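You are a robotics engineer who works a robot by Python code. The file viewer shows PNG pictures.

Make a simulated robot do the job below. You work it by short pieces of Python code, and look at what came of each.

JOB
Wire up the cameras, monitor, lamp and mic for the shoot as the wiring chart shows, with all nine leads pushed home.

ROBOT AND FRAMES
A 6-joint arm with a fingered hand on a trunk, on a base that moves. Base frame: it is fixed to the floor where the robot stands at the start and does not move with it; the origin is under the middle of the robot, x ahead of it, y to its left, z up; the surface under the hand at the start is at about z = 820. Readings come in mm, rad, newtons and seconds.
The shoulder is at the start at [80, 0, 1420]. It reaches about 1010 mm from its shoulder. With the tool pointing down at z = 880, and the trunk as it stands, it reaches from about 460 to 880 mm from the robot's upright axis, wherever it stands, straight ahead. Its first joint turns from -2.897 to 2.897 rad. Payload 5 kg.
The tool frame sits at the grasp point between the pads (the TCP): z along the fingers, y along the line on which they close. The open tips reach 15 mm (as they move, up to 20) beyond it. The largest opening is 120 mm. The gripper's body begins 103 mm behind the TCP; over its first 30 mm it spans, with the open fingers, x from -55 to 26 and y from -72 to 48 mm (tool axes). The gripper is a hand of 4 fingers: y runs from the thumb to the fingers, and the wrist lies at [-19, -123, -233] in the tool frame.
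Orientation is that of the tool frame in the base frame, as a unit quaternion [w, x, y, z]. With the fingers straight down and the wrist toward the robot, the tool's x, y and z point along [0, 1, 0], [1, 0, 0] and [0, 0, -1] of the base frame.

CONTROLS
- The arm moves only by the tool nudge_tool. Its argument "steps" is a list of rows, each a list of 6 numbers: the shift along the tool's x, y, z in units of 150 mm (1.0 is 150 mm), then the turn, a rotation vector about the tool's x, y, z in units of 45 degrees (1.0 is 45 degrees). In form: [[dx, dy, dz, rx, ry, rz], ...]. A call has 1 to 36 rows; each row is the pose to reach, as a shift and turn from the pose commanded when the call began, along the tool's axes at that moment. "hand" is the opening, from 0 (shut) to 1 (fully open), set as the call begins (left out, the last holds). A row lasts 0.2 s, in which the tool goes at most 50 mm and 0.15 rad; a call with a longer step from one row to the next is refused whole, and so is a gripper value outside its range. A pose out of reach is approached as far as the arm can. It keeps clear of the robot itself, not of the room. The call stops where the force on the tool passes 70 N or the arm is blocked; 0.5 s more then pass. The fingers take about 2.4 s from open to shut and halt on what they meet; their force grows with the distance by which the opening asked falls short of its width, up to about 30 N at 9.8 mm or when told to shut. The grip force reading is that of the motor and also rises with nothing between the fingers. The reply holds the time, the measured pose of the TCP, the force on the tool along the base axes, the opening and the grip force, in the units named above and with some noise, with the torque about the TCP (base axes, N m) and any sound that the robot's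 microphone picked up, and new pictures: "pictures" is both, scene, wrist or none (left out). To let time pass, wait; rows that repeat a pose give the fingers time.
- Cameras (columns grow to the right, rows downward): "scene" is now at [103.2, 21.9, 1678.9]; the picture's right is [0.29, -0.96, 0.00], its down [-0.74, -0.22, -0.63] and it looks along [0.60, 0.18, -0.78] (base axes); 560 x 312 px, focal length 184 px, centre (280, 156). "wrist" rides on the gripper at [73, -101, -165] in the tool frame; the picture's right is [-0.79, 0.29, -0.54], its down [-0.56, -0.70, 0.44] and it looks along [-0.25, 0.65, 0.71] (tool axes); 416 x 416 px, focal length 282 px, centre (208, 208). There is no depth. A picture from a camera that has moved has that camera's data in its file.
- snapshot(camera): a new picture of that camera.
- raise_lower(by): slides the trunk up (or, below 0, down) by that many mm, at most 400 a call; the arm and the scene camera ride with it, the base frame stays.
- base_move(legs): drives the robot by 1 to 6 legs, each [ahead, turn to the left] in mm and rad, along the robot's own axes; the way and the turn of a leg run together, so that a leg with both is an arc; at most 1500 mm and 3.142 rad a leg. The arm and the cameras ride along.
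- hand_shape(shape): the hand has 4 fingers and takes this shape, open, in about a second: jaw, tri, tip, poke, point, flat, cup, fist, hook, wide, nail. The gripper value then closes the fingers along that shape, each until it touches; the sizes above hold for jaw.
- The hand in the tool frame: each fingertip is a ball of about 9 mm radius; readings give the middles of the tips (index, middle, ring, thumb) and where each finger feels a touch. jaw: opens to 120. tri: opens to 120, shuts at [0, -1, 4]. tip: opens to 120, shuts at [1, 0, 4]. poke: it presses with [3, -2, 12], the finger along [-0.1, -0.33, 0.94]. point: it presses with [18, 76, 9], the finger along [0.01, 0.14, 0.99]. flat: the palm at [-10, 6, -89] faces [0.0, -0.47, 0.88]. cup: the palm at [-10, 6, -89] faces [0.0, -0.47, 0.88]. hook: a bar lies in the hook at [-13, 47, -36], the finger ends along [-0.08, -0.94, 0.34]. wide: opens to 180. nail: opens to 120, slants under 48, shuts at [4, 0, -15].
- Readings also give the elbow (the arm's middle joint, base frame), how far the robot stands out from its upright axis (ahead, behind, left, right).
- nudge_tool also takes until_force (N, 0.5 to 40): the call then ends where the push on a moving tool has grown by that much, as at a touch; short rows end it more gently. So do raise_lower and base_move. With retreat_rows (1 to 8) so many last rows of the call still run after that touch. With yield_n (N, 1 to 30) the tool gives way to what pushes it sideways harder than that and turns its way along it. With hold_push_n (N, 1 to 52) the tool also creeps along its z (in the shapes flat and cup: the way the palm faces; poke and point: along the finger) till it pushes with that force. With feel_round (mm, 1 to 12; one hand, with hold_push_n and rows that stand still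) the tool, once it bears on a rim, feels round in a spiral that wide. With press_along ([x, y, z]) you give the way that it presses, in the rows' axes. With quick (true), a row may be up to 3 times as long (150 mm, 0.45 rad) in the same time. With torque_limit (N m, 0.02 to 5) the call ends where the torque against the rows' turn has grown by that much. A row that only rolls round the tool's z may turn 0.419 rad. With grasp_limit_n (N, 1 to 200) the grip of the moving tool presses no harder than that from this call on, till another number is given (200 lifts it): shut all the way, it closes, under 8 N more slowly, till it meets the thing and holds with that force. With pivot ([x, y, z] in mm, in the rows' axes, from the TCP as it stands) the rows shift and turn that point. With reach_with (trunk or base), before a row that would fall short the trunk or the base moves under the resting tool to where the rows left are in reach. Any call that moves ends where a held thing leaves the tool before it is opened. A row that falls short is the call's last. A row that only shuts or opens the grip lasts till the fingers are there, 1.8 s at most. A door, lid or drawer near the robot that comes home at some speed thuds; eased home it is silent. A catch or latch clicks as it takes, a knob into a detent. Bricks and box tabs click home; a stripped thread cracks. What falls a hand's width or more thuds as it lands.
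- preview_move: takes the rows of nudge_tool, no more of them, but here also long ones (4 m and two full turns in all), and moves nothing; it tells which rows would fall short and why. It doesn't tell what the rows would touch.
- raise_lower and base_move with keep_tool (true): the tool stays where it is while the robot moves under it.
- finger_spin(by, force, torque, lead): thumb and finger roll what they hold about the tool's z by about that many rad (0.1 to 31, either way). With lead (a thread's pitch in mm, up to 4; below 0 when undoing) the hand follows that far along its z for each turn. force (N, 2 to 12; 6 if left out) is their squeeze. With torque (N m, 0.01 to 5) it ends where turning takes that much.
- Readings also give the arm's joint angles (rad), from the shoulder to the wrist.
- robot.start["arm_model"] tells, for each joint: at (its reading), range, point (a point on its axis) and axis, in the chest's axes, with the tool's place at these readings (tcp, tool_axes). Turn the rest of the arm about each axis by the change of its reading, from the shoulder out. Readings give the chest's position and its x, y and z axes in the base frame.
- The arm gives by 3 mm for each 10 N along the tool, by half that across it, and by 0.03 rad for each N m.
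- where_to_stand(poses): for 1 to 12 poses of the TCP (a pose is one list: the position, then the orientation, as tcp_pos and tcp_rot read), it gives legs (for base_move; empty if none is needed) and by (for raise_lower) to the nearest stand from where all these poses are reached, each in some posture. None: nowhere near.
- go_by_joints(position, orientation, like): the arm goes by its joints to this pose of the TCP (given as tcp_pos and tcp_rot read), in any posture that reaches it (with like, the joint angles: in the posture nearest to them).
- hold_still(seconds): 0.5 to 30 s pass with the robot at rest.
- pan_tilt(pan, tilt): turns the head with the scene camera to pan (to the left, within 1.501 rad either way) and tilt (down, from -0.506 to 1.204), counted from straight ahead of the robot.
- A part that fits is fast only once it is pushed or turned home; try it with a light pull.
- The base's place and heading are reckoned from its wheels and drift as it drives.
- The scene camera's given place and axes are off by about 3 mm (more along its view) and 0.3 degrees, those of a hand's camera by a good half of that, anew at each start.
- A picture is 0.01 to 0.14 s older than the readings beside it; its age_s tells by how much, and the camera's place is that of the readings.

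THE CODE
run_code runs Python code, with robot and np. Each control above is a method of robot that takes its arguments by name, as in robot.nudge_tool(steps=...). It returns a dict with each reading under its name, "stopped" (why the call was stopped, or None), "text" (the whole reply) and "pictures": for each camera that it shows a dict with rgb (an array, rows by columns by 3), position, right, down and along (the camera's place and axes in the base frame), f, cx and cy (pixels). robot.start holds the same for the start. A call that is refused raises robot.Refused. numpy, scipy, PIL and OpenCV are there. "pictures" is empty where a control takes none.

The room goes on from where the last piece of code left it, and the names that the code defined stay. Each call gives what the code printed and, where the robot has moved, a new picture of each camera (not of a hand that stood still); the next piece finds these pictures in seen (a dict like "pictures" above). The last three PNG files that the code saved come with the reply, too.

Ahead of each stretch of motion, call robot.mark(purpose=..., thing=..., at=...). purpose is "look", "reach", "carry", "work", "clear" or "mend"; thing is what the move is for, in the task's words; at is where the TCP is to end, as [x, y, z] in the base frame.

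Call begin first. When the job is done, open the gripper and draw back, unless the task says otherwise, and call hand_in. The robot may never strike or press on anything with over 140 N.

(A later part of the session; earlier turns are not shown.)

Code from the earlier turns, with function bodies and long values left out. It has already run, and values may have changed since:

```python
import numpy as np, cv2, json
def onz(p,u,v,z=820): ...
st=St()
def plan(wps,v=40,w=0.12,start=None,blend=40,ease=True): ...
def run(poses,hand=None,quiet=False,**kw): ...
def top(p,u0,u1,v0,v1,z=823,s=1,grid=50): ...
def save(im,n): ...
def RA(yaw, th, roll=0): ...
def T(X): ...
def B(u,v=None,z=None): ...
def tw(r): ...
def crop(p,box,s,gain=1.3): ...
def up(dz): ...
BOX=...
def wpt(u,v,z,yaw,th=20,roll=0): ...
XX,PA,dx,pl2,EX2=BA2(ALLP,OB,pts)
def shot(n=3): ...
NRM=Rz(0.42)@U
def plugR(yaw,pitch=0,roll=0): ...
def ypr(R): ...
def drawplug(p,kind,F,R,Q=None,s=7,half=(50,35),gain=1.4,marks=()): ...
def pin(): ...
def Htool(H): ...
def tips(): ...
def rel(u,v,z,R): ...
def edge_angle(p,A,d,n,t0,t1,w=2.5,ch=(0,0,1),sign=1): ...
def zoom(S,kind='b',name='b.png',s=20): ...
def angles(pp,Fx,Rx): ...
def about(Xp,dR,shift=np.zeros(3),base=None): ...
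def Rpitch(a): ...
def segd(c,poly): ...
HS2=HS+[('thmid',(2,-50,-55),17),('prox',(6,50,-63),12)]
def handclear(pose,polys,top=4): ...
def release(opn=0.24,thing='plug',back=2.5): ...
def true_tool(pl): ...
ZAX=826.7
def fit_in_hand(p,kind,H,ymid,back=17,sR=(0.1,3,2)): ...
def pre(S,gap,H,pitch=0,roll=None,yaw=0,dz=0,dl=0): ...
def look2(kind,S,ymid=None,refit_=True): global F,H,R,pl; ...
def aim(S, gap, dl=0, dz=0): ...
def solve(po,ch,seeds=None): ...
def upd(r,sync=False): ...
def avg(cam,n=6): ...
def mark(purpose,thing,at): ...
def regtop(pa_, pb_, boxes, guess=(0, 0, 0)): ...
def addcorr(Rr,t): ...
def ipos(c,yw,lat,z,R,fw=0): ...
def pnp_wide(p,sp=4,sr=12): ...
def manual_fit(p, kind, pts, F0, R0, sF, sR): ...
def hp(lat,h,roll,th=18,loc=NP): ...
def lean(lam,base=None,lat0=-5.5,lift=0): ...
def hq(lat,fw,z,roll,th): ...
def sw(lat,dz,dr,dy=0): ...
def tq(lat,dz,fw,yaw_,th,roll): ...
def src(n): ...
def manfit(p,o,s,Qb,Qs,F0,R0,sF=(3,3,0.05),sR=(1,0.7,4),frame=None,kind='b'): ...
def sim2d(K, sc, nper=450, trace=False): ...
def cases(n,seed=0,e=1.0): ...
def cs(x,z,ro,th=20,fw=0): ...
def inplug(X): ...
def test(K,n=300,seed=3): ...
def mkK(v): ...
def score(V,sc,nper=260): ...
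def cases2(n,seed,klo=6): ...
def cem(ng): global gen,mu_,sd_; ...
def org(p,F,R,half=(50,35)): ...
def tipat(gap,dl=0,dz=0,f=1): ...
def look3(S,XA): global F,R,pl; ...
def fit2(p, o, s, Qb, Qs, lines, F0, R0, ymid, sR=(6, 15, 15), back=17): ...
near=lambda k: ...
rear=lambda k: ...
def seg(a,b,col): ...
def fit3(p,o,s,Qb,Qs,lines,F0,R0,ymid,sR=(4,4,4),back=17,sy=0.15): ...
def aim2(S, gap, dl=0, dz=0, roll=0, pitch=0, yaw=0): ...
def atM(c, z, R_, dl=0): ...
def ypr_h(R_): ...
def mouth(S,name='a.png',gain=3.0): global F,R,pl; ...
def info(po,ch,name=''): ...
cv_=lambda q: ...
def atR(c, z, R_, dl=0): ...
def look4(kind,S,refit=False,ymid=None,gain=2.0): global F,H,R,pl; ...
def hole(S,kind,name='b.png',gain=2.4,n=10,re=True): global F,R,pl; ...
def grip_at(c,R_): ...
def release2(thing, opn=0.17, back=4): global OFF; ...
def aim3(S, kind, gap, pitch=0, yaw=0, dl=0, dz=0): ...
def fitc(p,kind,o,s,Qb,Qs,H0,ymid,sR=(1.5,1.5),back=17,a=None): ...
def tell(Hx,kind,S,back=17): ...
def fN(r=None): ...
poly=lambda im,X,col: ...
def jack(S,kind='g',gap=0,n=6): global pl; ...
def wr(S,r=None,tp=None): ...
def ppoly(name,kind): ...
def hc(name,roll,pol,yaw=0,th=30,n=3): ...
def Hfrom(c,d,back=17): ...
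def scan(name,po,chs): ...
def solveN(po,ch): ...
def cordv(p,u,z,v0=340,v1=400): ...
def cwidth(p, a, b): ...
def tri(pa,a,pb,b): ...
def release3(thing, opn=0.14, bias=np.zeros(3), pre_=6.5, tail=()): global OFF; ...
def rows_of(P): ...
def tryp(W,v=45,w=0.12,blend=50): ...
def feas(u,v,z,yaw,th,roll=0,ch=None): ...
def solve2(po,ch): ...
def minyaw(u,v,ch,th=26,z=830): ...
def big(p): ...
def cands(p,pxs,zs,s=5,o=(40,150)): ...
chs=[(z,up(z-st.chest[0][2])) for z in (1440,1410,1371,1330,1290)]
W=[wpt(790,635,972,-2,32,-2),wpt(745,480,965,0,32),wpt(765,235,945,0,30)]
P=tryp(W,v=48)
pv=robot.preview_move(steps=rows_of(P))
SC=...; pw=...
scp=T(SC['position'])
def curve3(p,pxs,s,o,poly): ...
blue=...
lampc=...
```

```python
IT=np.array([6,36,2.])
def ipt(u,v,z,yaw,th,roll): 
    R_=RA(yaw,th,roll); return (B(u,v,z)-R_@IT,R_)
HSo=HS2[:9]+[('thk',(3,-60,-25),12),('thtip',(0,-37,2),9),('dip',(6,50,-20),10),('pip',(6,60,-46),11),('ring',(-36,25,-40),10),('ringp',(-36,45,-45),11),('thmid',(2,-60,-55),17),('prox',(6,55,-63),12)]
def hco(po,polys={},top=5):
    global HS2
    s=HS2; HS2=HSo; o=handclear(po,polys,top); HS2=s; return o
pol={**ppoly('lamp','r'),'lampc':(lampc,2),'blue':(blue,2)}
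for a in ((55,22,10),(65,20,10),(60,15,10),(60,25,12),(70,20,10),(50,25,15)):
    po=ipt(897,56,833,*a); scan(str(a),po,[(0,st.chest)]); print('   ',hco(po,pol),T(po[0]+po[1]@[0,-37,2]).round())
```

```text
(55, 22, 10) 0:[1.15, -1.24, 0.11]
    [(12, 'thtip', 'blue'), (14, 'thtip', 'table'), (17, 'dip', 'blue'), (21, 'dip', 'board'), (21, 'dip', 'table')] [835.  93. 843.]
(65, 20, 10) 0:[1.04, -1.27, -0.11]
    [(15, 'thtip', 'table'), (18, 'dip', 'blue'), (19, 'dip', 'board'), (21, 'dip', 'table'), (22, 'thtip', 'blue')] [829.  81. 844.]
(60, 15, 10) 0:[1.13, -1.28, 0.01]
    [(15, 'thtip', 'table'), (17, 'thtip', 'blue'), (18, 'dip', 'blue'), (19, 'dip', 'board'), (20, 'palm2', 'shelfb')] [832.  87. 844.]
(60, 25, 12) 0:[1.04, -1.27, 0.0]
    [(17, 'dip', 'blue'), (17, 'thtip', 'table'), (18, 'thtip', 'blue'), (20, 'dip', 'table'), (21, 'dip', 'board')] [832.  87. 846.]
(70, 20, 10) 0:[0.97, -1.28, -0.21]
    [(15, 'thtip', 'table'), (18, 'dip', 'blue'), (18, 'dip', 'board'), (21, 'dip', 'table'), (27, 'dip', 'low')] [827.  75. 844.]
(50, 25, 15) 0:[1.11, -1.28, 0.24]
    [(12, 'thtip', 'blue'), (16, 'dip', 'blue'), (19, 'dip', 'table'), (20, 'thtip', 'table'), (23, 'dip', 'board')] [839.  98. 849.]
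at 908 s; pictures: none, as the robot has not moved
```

```python
W=[wpt(775,110,940,18,28,3),ipt(870,30,915,45,25,9),ipt(896,48,876,55,24,11)]
P=tryp(W,v=45,w=0.13,blend=40)
mark('reach','blue plug for MONITOR VIDEO',ipt(897,56,833,55,24,11)[0])
r=run(P,hand=0.45,quiet=True); print(r['fingertips'],tips())
pw=shot(8); save(crop(pw,(0,0,416,416),2,1.5),'a.png'); save(top(pw,840,970,-10,120,z=830,s=6,grid=10),'b.png'); SC=avg('scene',6)
```

```text
n 10 worst 0.0 qend [0.68, 0.61, 0.0, 1.21, 0.36, -1.35, 0.14] maxstep 0.2
q5min -1.53 q3 1.21 2.05 q6 1.4
clear [('dip', 'shelfb', 26, 9), ('dip', 'low', 38, 9), ('pip', 'shelfb', 42, 9), ('dip', 'lamp', 45, 9)]
every row is in reach
[[0.8, 35.7, -10.6], [-10.8, -4.1, -55.8], [-33.1, -8.1, -64.7], [1.2, -36.9, -10.8]] [[893.3, 37.0, 885.1], [850.0, 31.7, 928.2], [832.9, 14.4, 927.9], [835.1, 78.2, 898.9]]
at 911 s; pictures: scene, wrist, a.png, b.png
```

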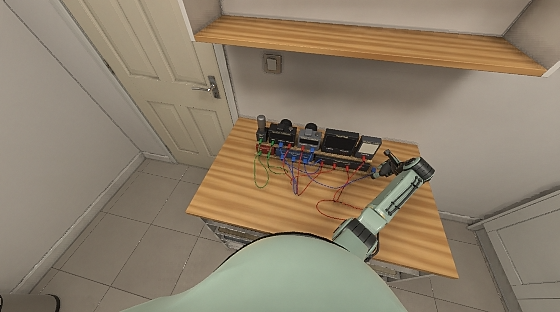

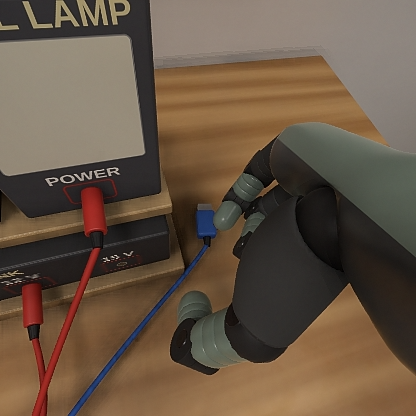

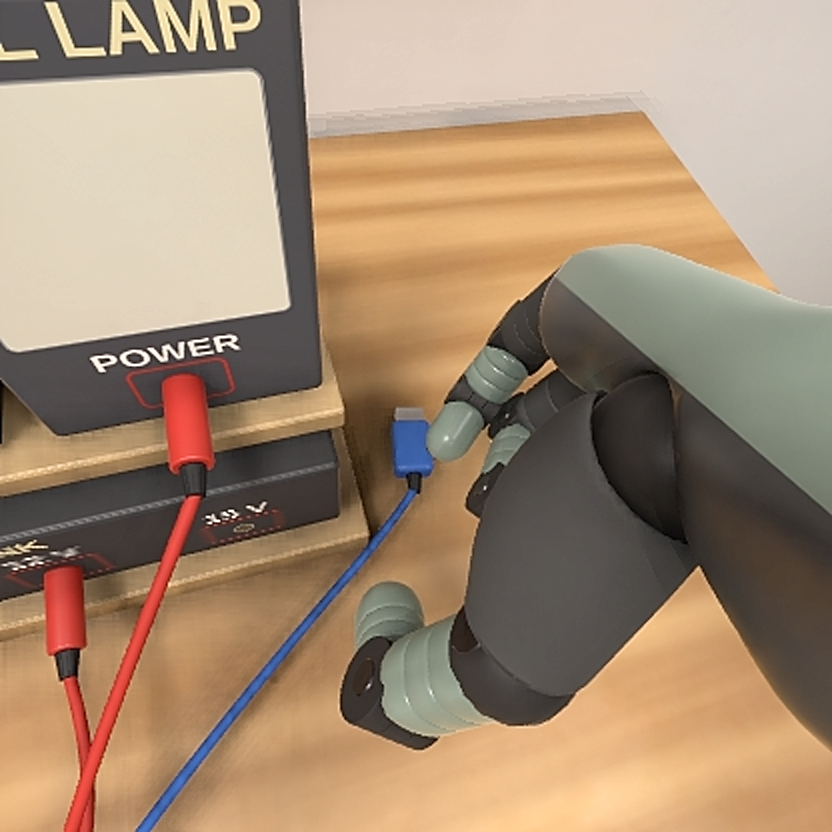

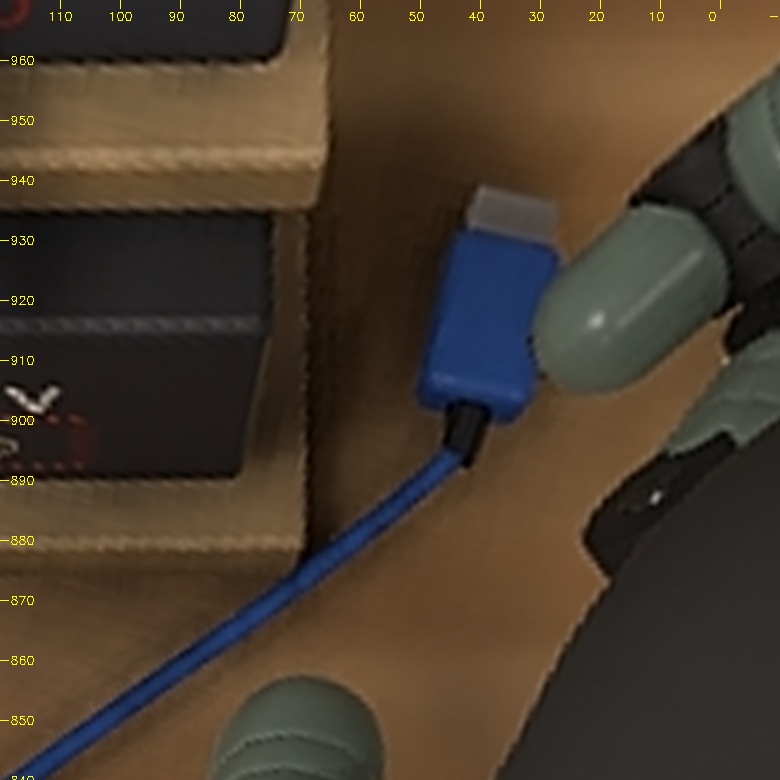

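```python
IT=np.array([0.8,35.7,-10.6]); a_=(55,24,8)
P=plan([ipt(893,57,850,*a_)],v=14,ease=False)+[ipt(893,59,843,*a_),ipt(892.5,59,838,*a_),ipt(892,58.5,835,*a_)]
print(hco(P[-1],pol))
r=run(P,until_force=2.5,quiet=True); print(tips()[0],r['contact_force'],tw(r))
pw=shot(4); save(crop(pw,(120,150,300,330),5,1.6),'a.png')
```

```text
[(0, 'thtip', 'blue'), (4, 'thtip', 'table'), (8, 'dip', 'board'), (9, 'dip', 'blue'), (14, 'dip', 'table')]
[893.1, 60.2, 835.1] [0.4, 0.5, 0.7] [[906.6, 44.8, 832.9], None, None, None]
at 914 s; pictures: scene, wrist, a.png
```

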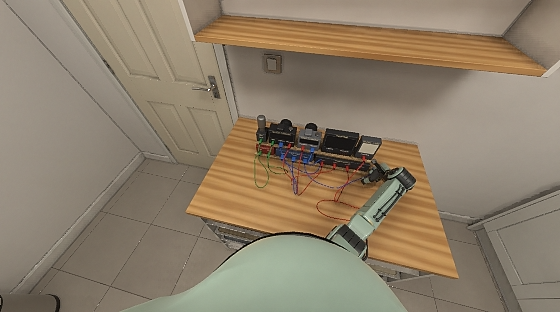

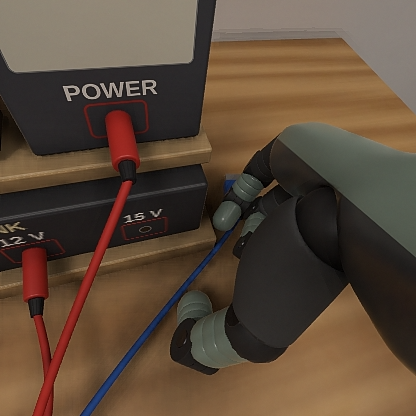

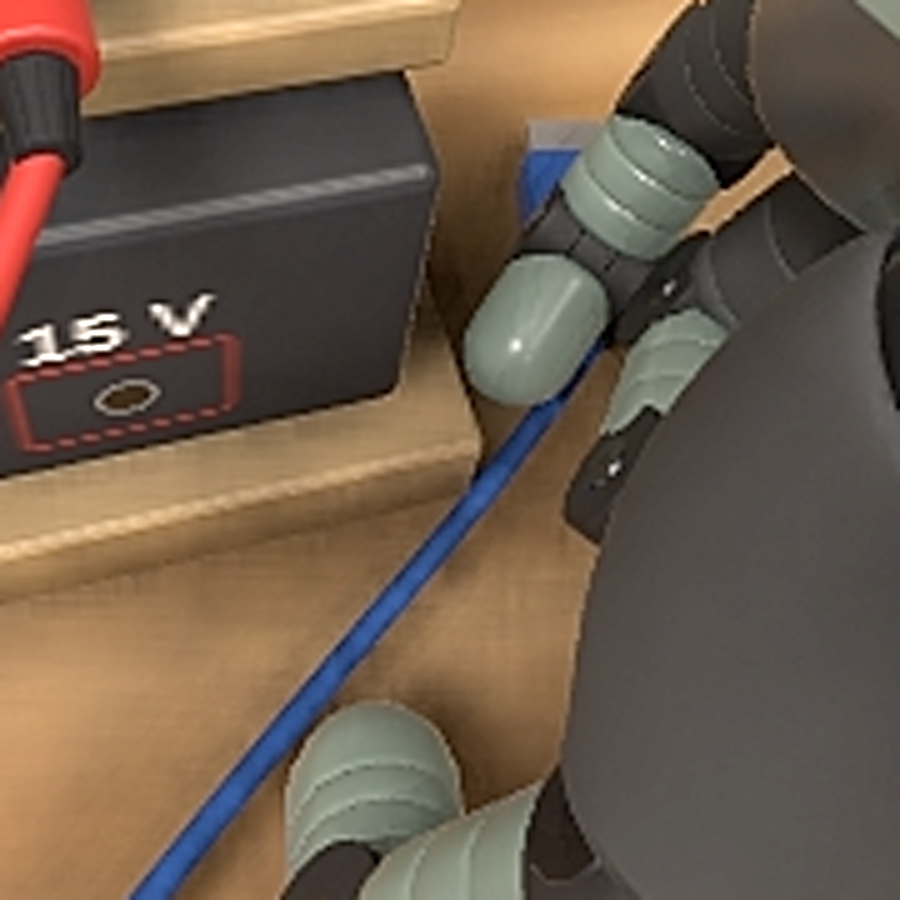

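```python
W=[ipt(880,44,834.2,*a_),ipt(855,20,833.3,*a_),ipt(828,-2,833,*a_)]
P=plan(W,v=11,blend=10); print(len(P))
mark('work','blue plug for MONITOR VIDEO',W[-1][0])
r=run(P,until_force=7,quiet=True); print(tips()[0],r['contact_force'],tw(r))
pw=shot(4); save(crop(pw,(120,120,300,300),5,1.6),'a.png'); SC=avg('scene',6); save(top(SC,560,960,-100,400,s=2.4),'c.png')
```

```text
10
[829.8, -0.7, 830.9] [1.1, 0.8, 2.0] [[849.6, -14.7, 831.9], None, None, None]
at 918 s; pictures: scene, wrist, a.png, c.png
```

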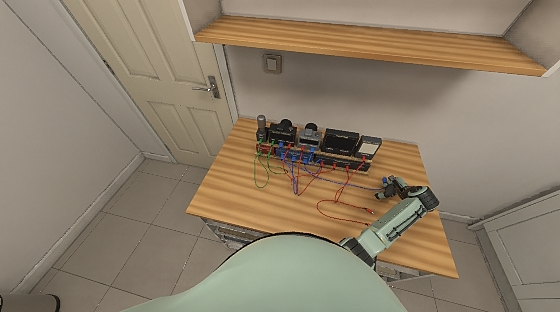

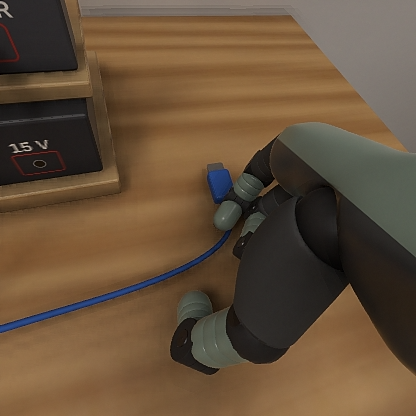

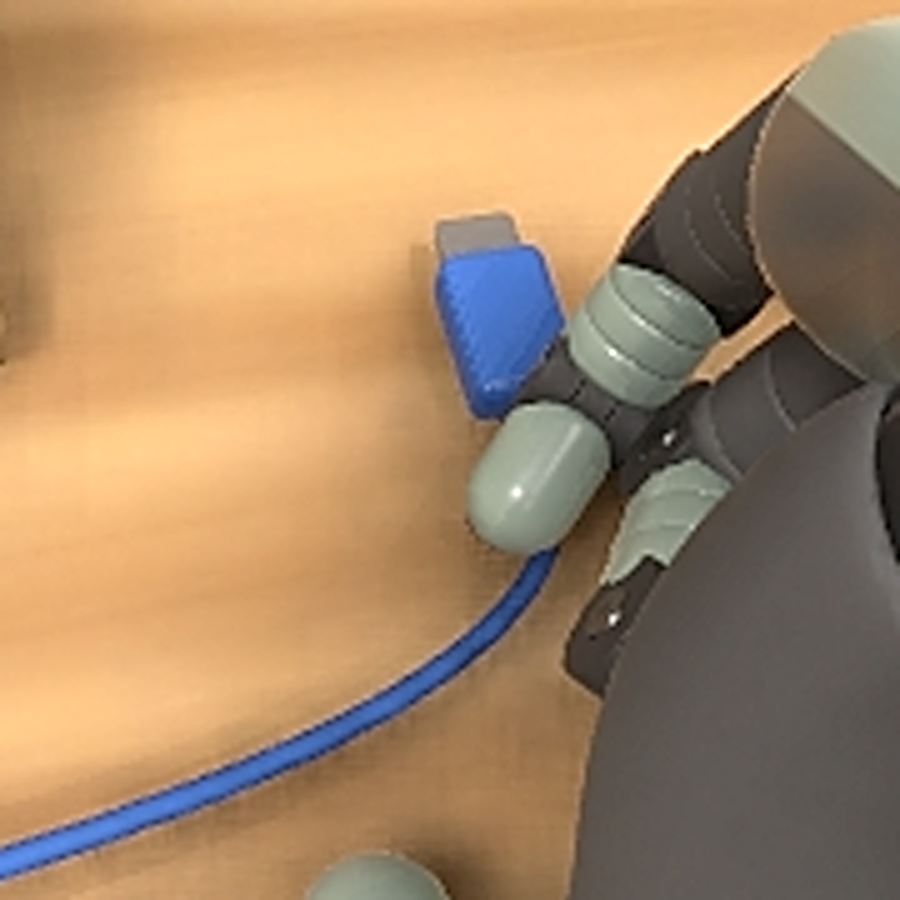

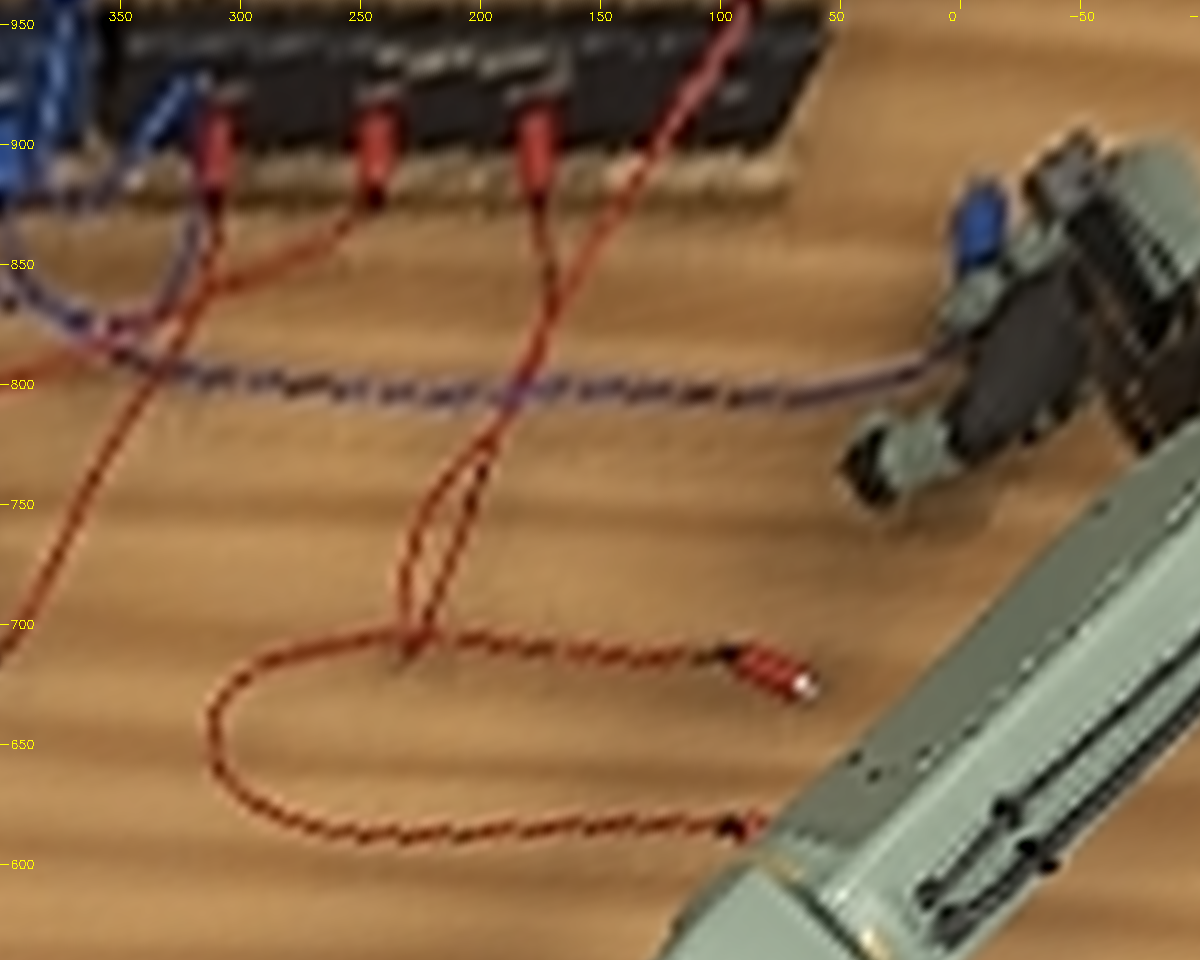

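```python
W=[ipt(828,-2,848,*a_),wpt(822,4,878,30,28,5),wpt(858,-6,868,-8,33)]
P=tryp(W,v=30,w=0.13,blend=20)
mark('reach','blue plug for MONITOR VIDEO',wpt(862,-6,833,-8,33)[0])
r=run(P,hand=0.25,quiet=True); print(pin(),r['contact_force'])
pw=shot(8); save(crop(pw,(110,190,260,320),7,1.5),'a.png'); SC=avg('scene',6); save(top(SC,560,960,-100,400,s=2.4),'c.png')
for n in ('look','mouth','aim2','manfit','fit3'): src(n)
```

```text
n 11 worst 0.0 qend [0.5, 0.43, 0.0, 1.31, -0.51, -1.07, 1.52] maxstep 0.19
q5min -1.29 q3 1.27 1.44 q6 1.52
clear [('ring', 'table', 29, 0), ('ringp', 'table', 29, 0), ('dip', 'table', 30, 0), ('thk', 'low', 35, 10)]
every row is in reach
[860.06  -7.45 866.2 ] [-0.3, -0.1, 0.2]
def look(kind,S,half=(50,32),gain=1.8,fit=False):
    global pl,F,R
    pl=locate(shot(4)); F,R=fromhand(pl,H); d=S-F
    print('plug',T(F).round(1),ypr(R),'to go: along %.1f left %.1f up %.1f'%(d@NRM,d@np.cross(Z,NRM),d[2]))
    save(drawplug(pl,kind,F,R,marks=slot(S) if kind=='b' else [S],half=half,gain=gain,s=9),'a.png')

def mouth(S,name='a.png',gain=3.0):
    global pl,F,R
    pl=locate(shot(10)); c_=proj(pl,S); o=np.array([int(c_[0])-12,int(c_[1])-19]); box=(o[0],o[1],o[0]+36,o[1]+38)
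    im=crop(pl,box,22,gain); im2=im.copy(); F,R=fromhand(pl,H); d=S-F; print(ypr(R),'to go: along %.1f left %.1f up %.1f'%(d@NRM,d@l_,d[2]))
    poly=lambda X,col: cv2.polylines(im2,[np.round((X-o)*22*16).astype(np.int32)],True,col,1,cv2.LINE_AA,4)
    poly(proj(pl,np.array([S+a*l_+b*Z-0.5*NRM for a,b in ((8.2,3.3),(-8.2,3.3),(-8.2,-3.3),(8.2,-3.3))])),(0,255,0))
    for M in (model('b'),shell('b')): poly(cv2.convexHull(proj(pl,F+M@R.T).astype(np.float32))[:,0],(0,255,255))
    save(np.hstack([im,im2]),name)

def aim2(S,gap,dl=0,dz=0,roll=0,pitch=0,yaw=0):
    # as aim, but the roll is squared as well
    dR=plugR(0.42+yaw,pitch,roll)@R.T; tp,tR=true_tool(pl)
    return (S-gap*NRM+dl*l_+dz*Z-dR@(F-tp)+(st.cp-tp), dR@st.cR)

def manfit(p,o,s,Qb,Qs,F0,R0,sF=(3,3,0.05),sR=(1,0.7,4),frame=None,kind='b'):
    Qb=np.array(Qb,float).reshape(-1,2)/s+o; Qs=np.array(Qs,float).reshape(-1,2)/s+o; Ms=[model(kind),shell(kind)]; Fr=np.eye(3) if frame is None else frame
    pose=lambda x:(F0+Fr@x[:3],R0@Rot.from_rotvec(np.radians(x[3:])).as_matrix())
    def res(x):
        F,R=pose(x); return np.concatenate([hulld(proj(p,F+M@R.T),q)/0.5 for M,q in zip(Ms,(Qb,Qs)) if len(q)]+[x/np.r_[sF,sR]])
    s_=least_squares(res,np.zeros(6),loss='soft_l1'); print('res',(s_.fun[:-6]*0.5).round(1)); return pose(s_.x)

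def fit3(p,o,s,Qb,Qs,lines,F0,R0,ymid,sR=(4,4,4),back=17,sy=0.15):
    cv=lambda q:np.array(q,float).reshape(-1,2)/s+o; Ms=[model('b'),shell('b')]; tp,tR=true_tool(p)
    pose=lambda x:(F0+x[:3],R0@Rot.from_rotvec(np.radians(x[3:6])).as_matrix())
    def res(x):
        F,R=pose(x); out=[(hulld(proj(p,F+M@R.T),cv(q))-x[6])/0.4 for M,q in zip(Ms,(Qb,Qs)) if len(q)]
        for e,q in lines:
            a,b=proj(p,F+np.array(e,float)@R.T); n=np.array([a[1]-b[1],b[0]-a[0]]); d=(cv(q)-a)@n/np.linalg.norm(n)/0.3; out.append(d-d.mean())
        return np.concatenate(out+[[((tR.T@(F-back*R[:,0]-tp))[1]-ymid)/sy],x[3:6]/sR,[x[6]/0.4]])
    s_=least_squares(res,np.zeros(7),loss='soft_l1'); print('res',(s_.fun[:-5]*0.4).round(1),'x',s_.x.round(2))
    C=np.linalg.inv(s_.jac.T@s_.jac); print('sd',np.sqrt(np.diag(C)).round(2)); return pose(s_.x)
at 920 s; pictures: scene, wrist, a.png, c.png
```

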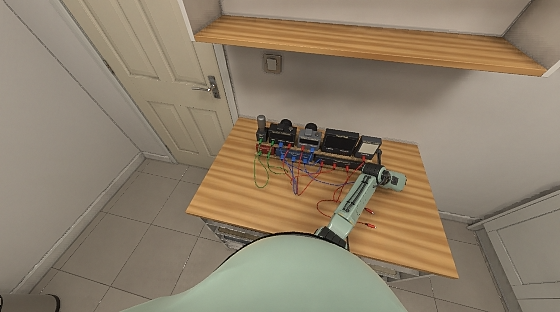

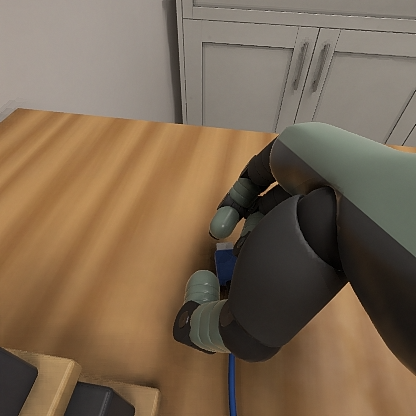

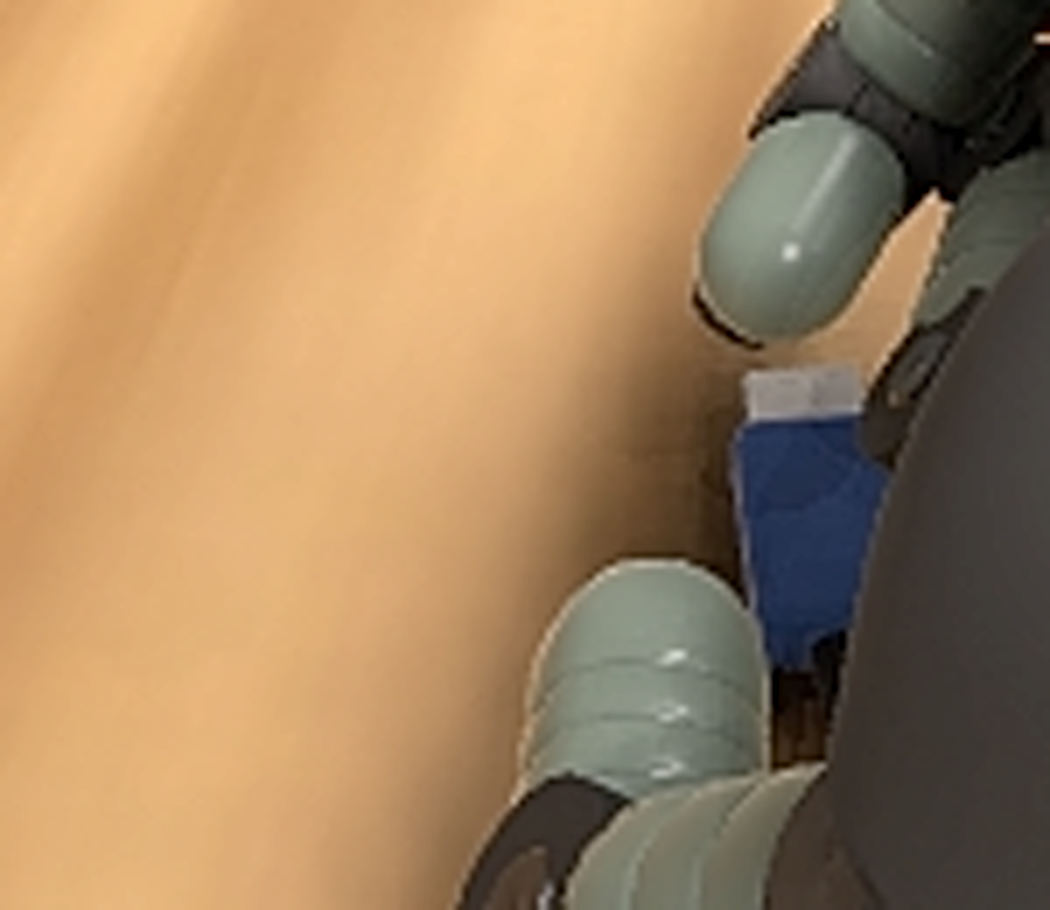

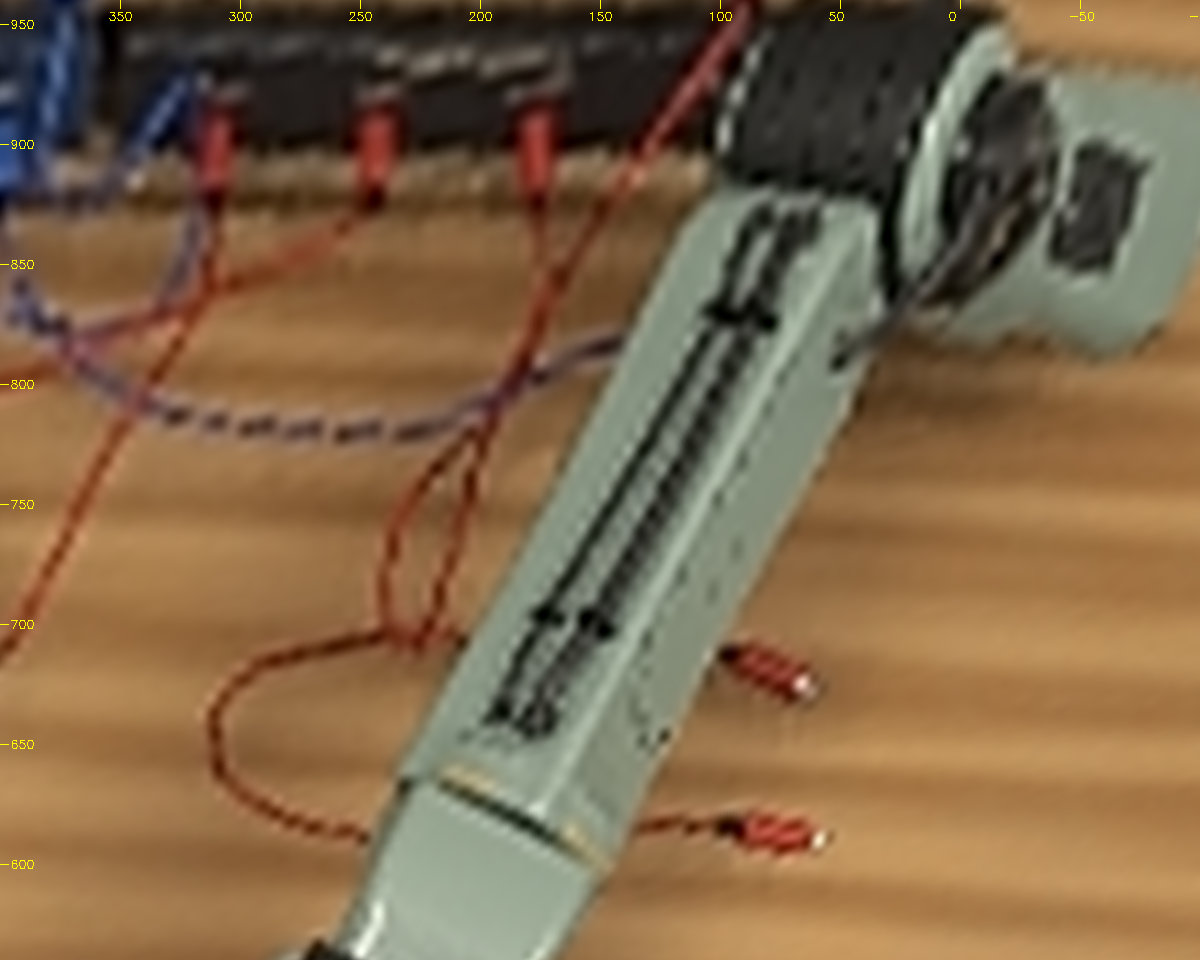

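```python
kind='b'; o=np.array([110,190]); F0=onz(pw,110+802/7,190+445/7,ZAX)
F,R=manfit(pw,o,7,[(733,455),(742,530),(755,610),(750,424),(800,420),(855,415),(790,668)],[(745,380),(747,410),(770,370),(850,367),(862,400)],F0,plugR(-75),sF=(5,5,0.05),sR=(0.5,0.5,10))
print(T(F),ypr(R),T(F-16.5*R[:,0])); save(drawplug(pw,'b',F,R,None,half=(45,40),gain=1.5,s=9),'a.png')
c=F-16.5*R[:,0]; chs=[(z,up(z-st.chest[0][2])) for z in (1440,1410,1371,1330,1290,1250)]
for yaw in (-50,-60,-70,-80):
    po=atR(c,833,RA(yaw,33)); scan('yaw %d'%yaw,po,chs); print('    ',handclear(po,ppoly('lamp','r'),top=4))
```

```text
res [ 0.2 -0.1 -0.2  0.1 -0.1 -0.1 -0.3 -0.1 -0.2 -0.2 -0.1 -0.1]
[848.75 -34.28 826.7 ] [-74.66  -0.08   0.01] [844.39 -18.37 826.72]
yaw -50 1440:None 1410:None 1371:[0.61, -1.36, 2.47] 1330:[0.82, -1.47, 2.34] 1290:[0.96, -1.56, 2.25] 1250:[1.07, -1.64, 2.17]
     [(0, 'cam', 'lamp'), (2, 'ring', 'table'), (4, 'cuff', 'lampb'), (5, 'ringp', 'table')]
yaw -60 1440:None 1410:None 1371:None 1330:[0.48, -1.5, 2.59] 1290:[0.71, -1.62, 2.46] 1250:[0.85, -1.7, 2.36]
     [(-20, 'wrist', 'lamp'), (-17, 'wrist', 'mon'), (-7, 'cuff', 'lampb'), (-4, 'cuff', 'lamp')]
yaw -70 1440:None 1410:None 1371:None 1330:None 1290:None 1250:[0.51, -1.72, 2.61]
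     [(-50, 'wrist', 'lamp'), (-22, 'wrist', 'mon'), (-14, 'cuff', 'lamp'), (-12, 'palm', 'low')]
yaw -80 1440:None 1410:None 1371:None 1330:None 1290:None 1250:None
     [(-50, 'wrist', 'lamp'), (-37, 'cuff', 'lamp'), (-19, 'palm', 'shelfb'), (-18, 'palm', 'low')]
at 920 s; pictures: a.png
```

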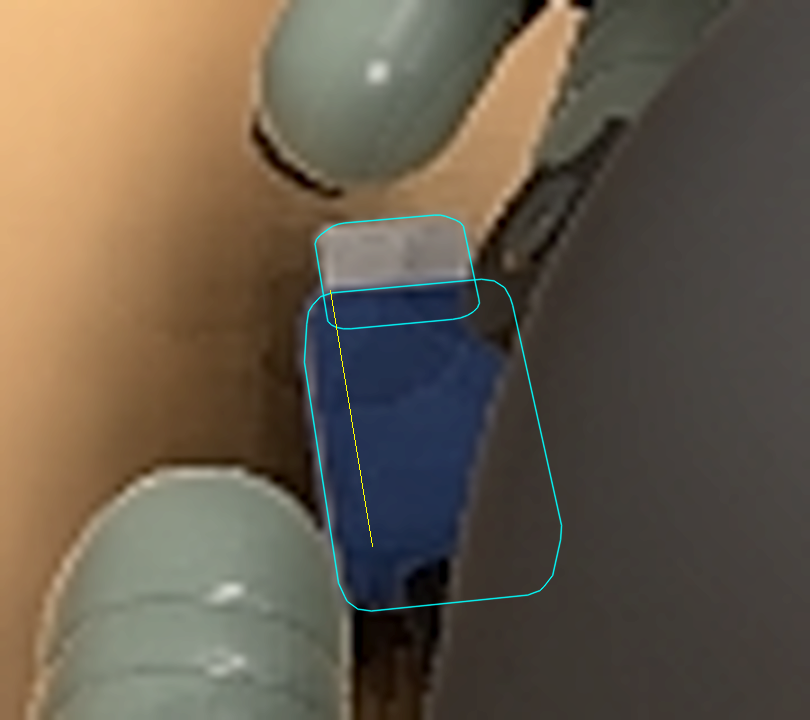

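```python
print(st.r['fingertips']); IT=np.array([3.7,24.0,-13.8]); a_=(-22,32,0)
arc=[(838+40*np.cos(np.radians(t)),3+40*np.sin(np.radians(t))) for t in (-106,-96,-86,-76,-66,-57)]
W=[ipt(arc[0][0]-1,arc[0][1],850,-18,32,0),ipt(*arc[0],834,*a_)]
P=plan(W,v=16,blend=8)+[ipt(u,v,833.5,*a_) for u,v in arc[1:]]
for po in (P[-6],P[-1]): print(handclear(po,ppoly('lamp','r'),top=4),T(po[0]+po[1]@[3,-24,-14]).round())
pv=robot.preview_move(steps=rows_of(P)); print(pv['text'].split('\n')[0][:200])
```

```text
[[4.0, 24.5, -15.1], [-10.2, -4.1, -55.1], [-33.1, -8.1, -64.7], [3.2, -25.0, -17.0]]
[(5, 'ring', 'table'), (8, 'ringp', 'table'), (12, 'thk', 'table'), (15, 'dip', 'table')] [844.   9. 834.]
[(5, 'cam', 'lamp'), (5, 'ring', 'table'), (8, 'ringp', 'table'), (11, 'thk', 'table')] [877.  14. 833.]
every row is in reach
at 920 s; pictures: scene, wrist
```

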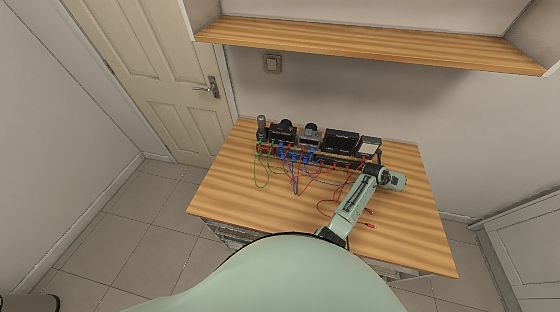

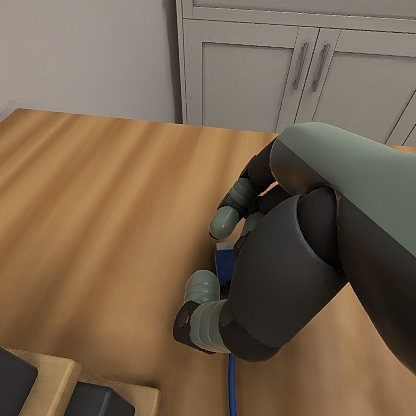

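```python
IT=np.array([4,24.3,-14.5]); a_=(-13,30,8)
W=[ipt(arc[0][0]-1,arc[0][1],850,-12,31,6),ipt(*arc[0],833.5,*a_)]
P=plan(W,v=16,blend=8)+[ipt(u,v,833,*a_) for u,v in arc[1:]]
for po in (P[-6],P[-1]): print(handclear(po,ppoly('lamp','r'),top=6),T(po[0]+po[1]@[3,-25,-16]).round())
ok=all(x[0]>=12 for x in handclear(P[-1],ppoly('lamp','r'),top=12) if x[2]!='table')
if ok:
    mark('work','blue plug for MONITOR VIDEO',P[-1][0])
    r=run(P,until_force=4,quiet=True); print(tips()[0],r['contact_force'],tw(r))
    pw=shot(8); save(crop(pw,(140,190,290,320),7,1.5),'a.png')
```

```text
[(5, 'ring', 'table'), (6, 'ringp', 'table'), (11, 'dip', 'table'), (21, 'thk', 'table'), (28, 'mcp3', 'table'), (28, 'pip', 'table')] [836.  12. 841.]
[(5, 'ring', 'table'), (5, 'ringp', 'table'), (11, 'dip', 'table'), (20, 'thk', 'table'), (22, 'thk', 'board'), (26, 'cam', 'lamp')] [869.  17. 841.]
[860.7, -30.4, 831.0] [-0.6, 0.4, -0.1] []
at 924 s; pictures: scene, wrist, a.png
```

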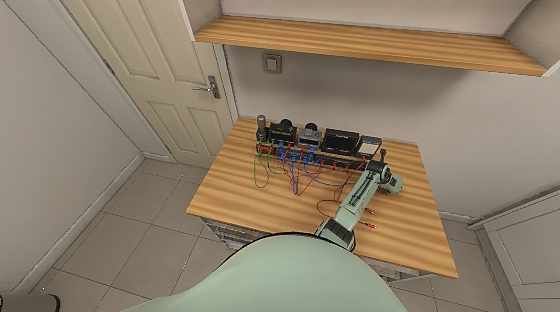

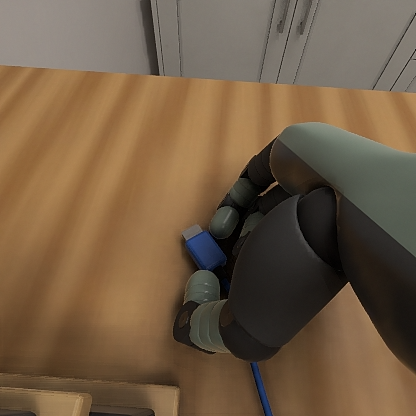

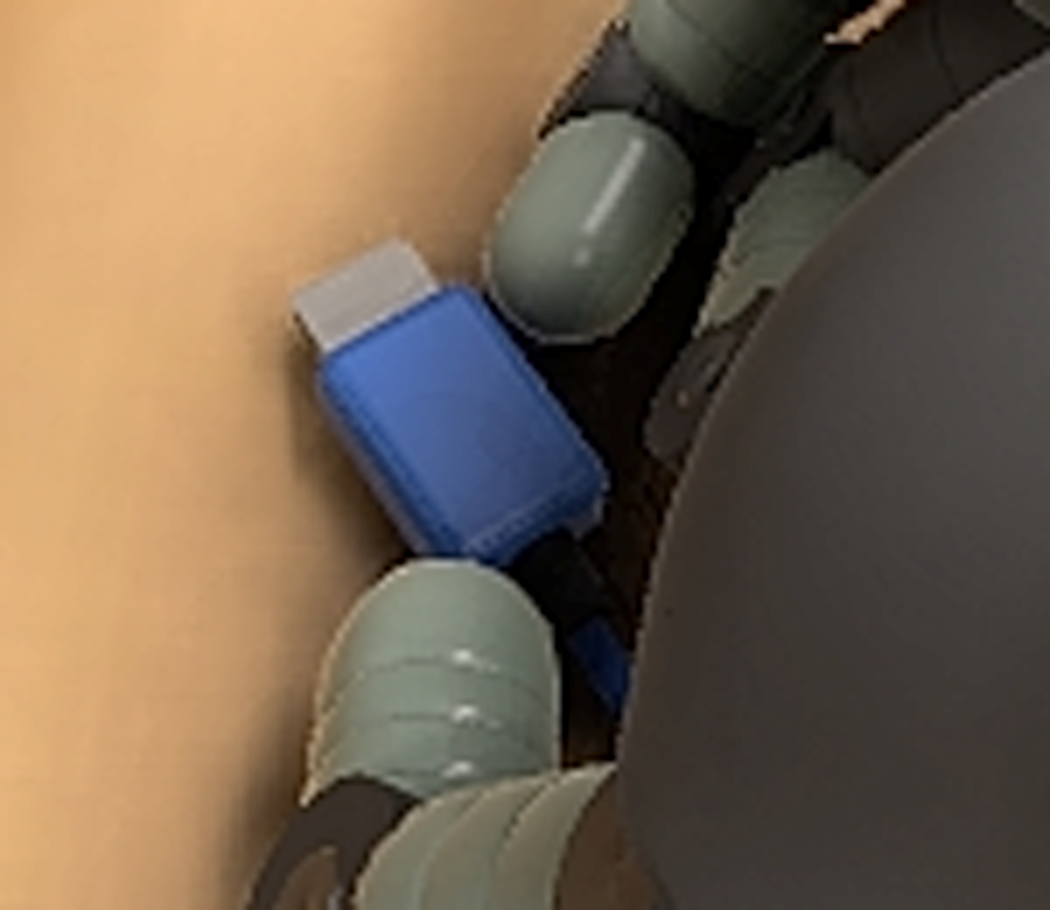

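```python
o=np.array([140,190]); F0=onz(pw,140+385/7,190+330/7,ZAX)
F,R=manfit(pw,o,7,[(318,380),(350,450),(390,520),(335,350),(400,312),(445,287),(490,305),(540,375),(590,445),(608,490),(590,530)],[(293,300),(305,335),(330,275),(390,240),(420,262)],F0,plugR(-45),sF=(5,5,0.05),sR=(0.5,0.5,10))
print(T(F),ypr(R),T(F-16.5*R[:,0]),tips()); save(drawplug(pw,'b',F,R,None,half=(45,40),gain=1.5,s=9),'a.png')
c=F-16.5*R[:,0]
for yaw in (-20,-30,-40,-50):
    po=atR(c,833,RA(yaw,33)); scan('yaw %d'%yaw,po,chs); print('    ',[x for x in handclear(po,ppoly('lamp','r'),top=8) if x[2]!='table'])
```

```text
res [-0.  -0.4  0.3 -0.2  0.1  0.1  0.2  0.1 -0.  -0.3 -0.3 -0.2  0.1 -0.7
  0.   0. ]
[875.56 -20.16 826.7 ] [-53.32  -0.05  -0.06] [865.7   -6.92 826.71] [[860.7, -30.4, 831.0], [834.9, 0.7, 862.3], [811.9, 10.7, 859.8], [870.4, 17.4, 839.3]]
yaw -20 1440:[0.77, -0.91, 2.08] 1410:[0.92, -0.99, 1.98] 1371:[1.07, -1.09, 1.88] 1330:[1.2, -1.19, 1.79] 1290:[1.3, -1.27, 1.72] 1250:[1.39, -1.36, 1.66]
     [(13, 'cam', 'lamp'), (18, 'thmid', 'board'), (19, 'thk', 'board'), (22, 'thmid', 'low')]
yaw -30 1440:[0.55, -1.0, 2.34] 1410:[0.76, -1.1, 2.21] 1371:[0.94, -1.2, 2.09] 1330:[1.08, -1.29, 2.0] 1290:[1.19, -1.37, 1.92] 1250:[1.28, -1.45, 1.84]
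     [(-4, 'cam', 'lamp'), (12, 'thumbb', 'low'), (16, 'thmid', 'board'), (18, 'thmid', 'low')]
yaw -40 1440:None 1410:[0.46, -1.15, 2.47] 1371:[0.74, -1.28, 2.31] 1330:[0.92, -1.38, 2.2] 1290:[1.05, -1.47, 2.11] 1250:[1.14, -1.54, 2.03]
     [(-20, 'cam', 'lamp'), (4, 'thumbb', 'low'), (5, 'cuff', 'lampb'), (8, 'palm', 'low'), (10, 'thumbb', 'shelfb')]
yaw -50 1440:None 1410:None 1371:[0.31, -1.29, 2.61] 1330:[0.68, -1.45, 2.41] 1290:[0.84, -1.54, 2.31] 1250:[0.96, -1.62, 2.22]
     [(-12, 'cam', 'lamp'), (-12, 'wrist', 'mon'), (-8, 'wrist', 'lamp'), (-6, 'cuff', 'lampb'), (-5, 'palm', 'low'), (-3, 'cuff', 'lamp'), (0, 'bracket', 'lamp'), (1, 'thumbb', 'low')]
at 924 s; pictures: a.png
```

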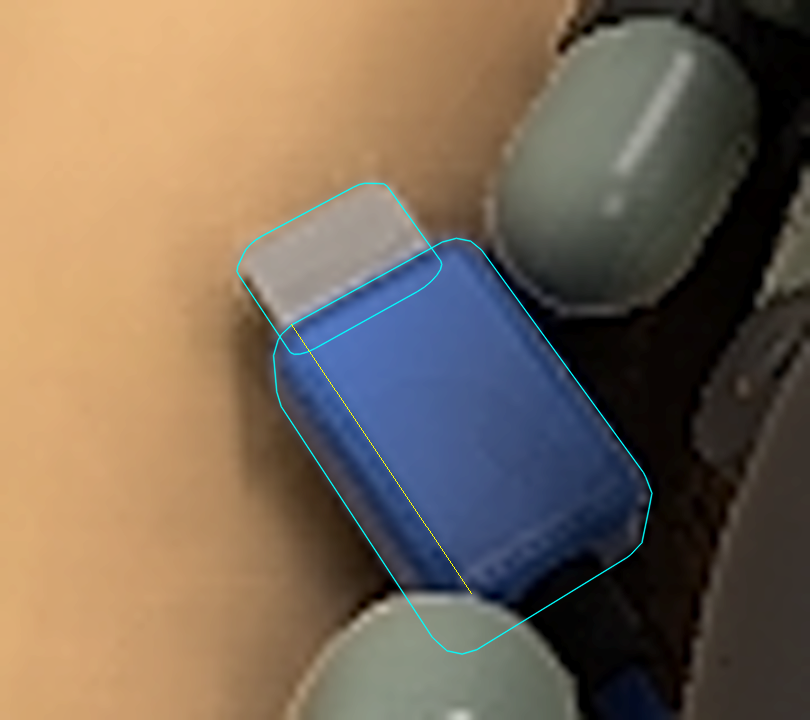

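```python
MID=np.array([3.6,-0.3,-16.0])
def mpt(u,v,z,yaw,th,roll=0):
    R_=RA(yaw,th,roll); return (B(u,v,z)-R_@MID,R_)
P=[mpt(866,-6.5,834.5,-12,30,3),mpt(866,-6.5,833,-8,30,0)]+[mpt(866-6*t,-6.5+3*t,833,-8+38*t,30,0) for t in np.linspace(1/6,1,6)]
for po in (P[1],P[-1]): print([x for x in handclear(po,ppoly('lamp','r'),top=5)])
r=run(P,until_force=4,quiet=True); print(tips(),r['contact_force'],tw(r))
pw=shot(8); save(crop(pw,(140,190,290,320),7,1.5),'a.png')
```

```text
[(4, 'ring', 'table'), (7, 'ringp', 'table'), (9, 'thk', 'table'), (12, 'dip', 'table'), (18, 'thk', 'board')]
[(4, 'ring', 'table'), (7, 'ringp', 'table'), (9, 'thk', 'table'), (12, 'dip', 'table'), (29, 'thmid', 'table')]
[[874.0, -24.3, 831.2], [831.6, -15.5, 858.5], [808.3, -24.1, 855.2], [848.2, 17.9, 832.4]] [0.0, -0.3, 1.0] [None, None, None, [847.0, 17.8, 821.5]]
at 926 s; pictures: scene, wrist, a.png
```

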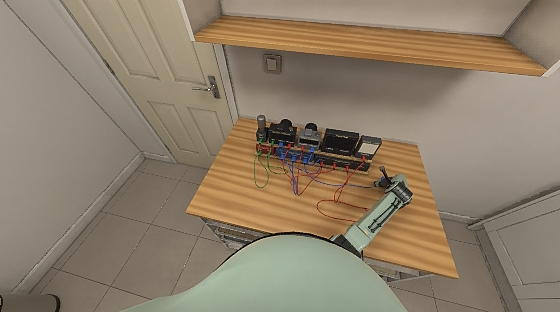

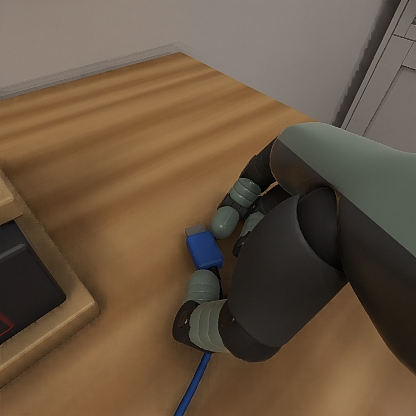

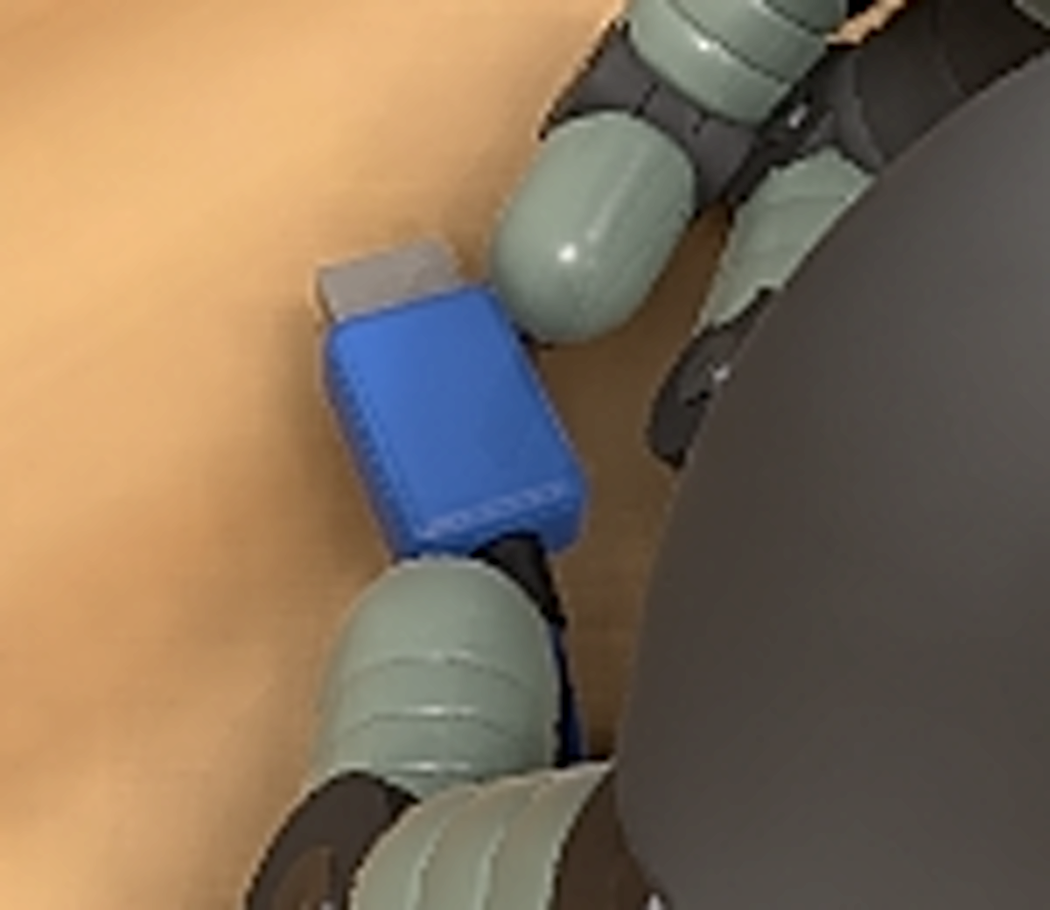

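```python
F0=onz(pw,140+405/7,190+335/7,ZAX)
F,R=manfit(pw,o,7,[(323,370),(350,450),(385,535),(340,322),(410,302),(480,285),(520,340),(560,420),(588,480),(583,535),(550,556)],[(316,275),(320,310),(370,255),(435,238),(452,258)],F0,plugR(-22),sF=(5,5,0.05),sR=(0.5,0.5,10))
print(T(F),ypr(R),T(F-16.5*R[:,0]),tips()); save(drawplug(pw,'b',F,R,None,half=(45,40),gain=1.5,s=9),'a.png')
c=F-16.5*R[:,0]
for yaw in (-10,-15,-20,-25):
    for th in (33,36):
        po=atR(c,833,RA(yaw,th)); print(yaw,th,[x for x in handclear(po,ppoly('lamp','r'),top=6)])
```

```text
res [ 0.1 -0.1 -0.2 -0.  -0.  -0.1 -0.2 -0.  -0.1  0.  -0.1  0.1  0.5 -0.6
  0.3  0.6]
[878.43  -7.59 826.7 ] [-22.1   -0.    -0.06] [863.14  -1.38 826.7 ] [[874.0, -24.3, 831.2], [831.6, -15.5, 858.5], [808.3, -24.1, 855.2], [848.2, 17.9, 832.4]]
-10 33 [(2, 'ring', 'table'), (5, 'ringp', 'table'), (9, 'thk', 'table'), (12, 'dip', 'table'), (14, 'thk', 'board'), (21, 'thmid', 'board')]
-10 36 [(-1, 'ring', 'table'), (2, 'ringp', 'table'), (9, 'thk', 'table'), (11, 'dip', 'table'), (14, 'thk', 'board'), (21, 'thmid', 'board')]
-15 33 [(2, 'ring', 'table'), (5, 'ringp', 'table'), (9, 'thk', 'table'), (12, 'dip', 'table'), (13, 'thk', 'board'), (18, 'thmid', 'board')]
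-15 36 [(-1, 'ring', 'table'), (2, 'ringp', 'table'), (9, 'thk', 'table'), (11, 'dip', 'table'), (13, 'thk', 'board'), (18, 'thmid', 'board')]
-20 33 [(2, 'ring', 'table'), (5, 'ringp', 'table'), (9, 'thk', 'table'), (12, 'dip', 'table'), (14, 'thk', 'board'), (16, 'cam', 'lamp')]
-20 36 [(-1, 'ring', 'table'), (2, 'ringp', 'table'), (9, 'thk', 'table'), (11, 'dip', 'table'), (14, 'thk', 'board'), (15, 'thmid', 'board')]
-25 33 [(2, 'ring', 'table'), (5, 'ringp', 'table'), (7, 'cam', 'lamp'), (9, 'thk', 'table'), (12, 'dip', 'table'), (14, 'thmid', 'board')]
-25 36 [(-1, 'ring', 'table'), (2, 'ringp', 'table'), (9, 'thk', 'table'), (11, 'dip', 'table'), (13, 'thmid', 'board'), (15, 'cam', 'lamp')]
at 926 s; pictures: a.png
```

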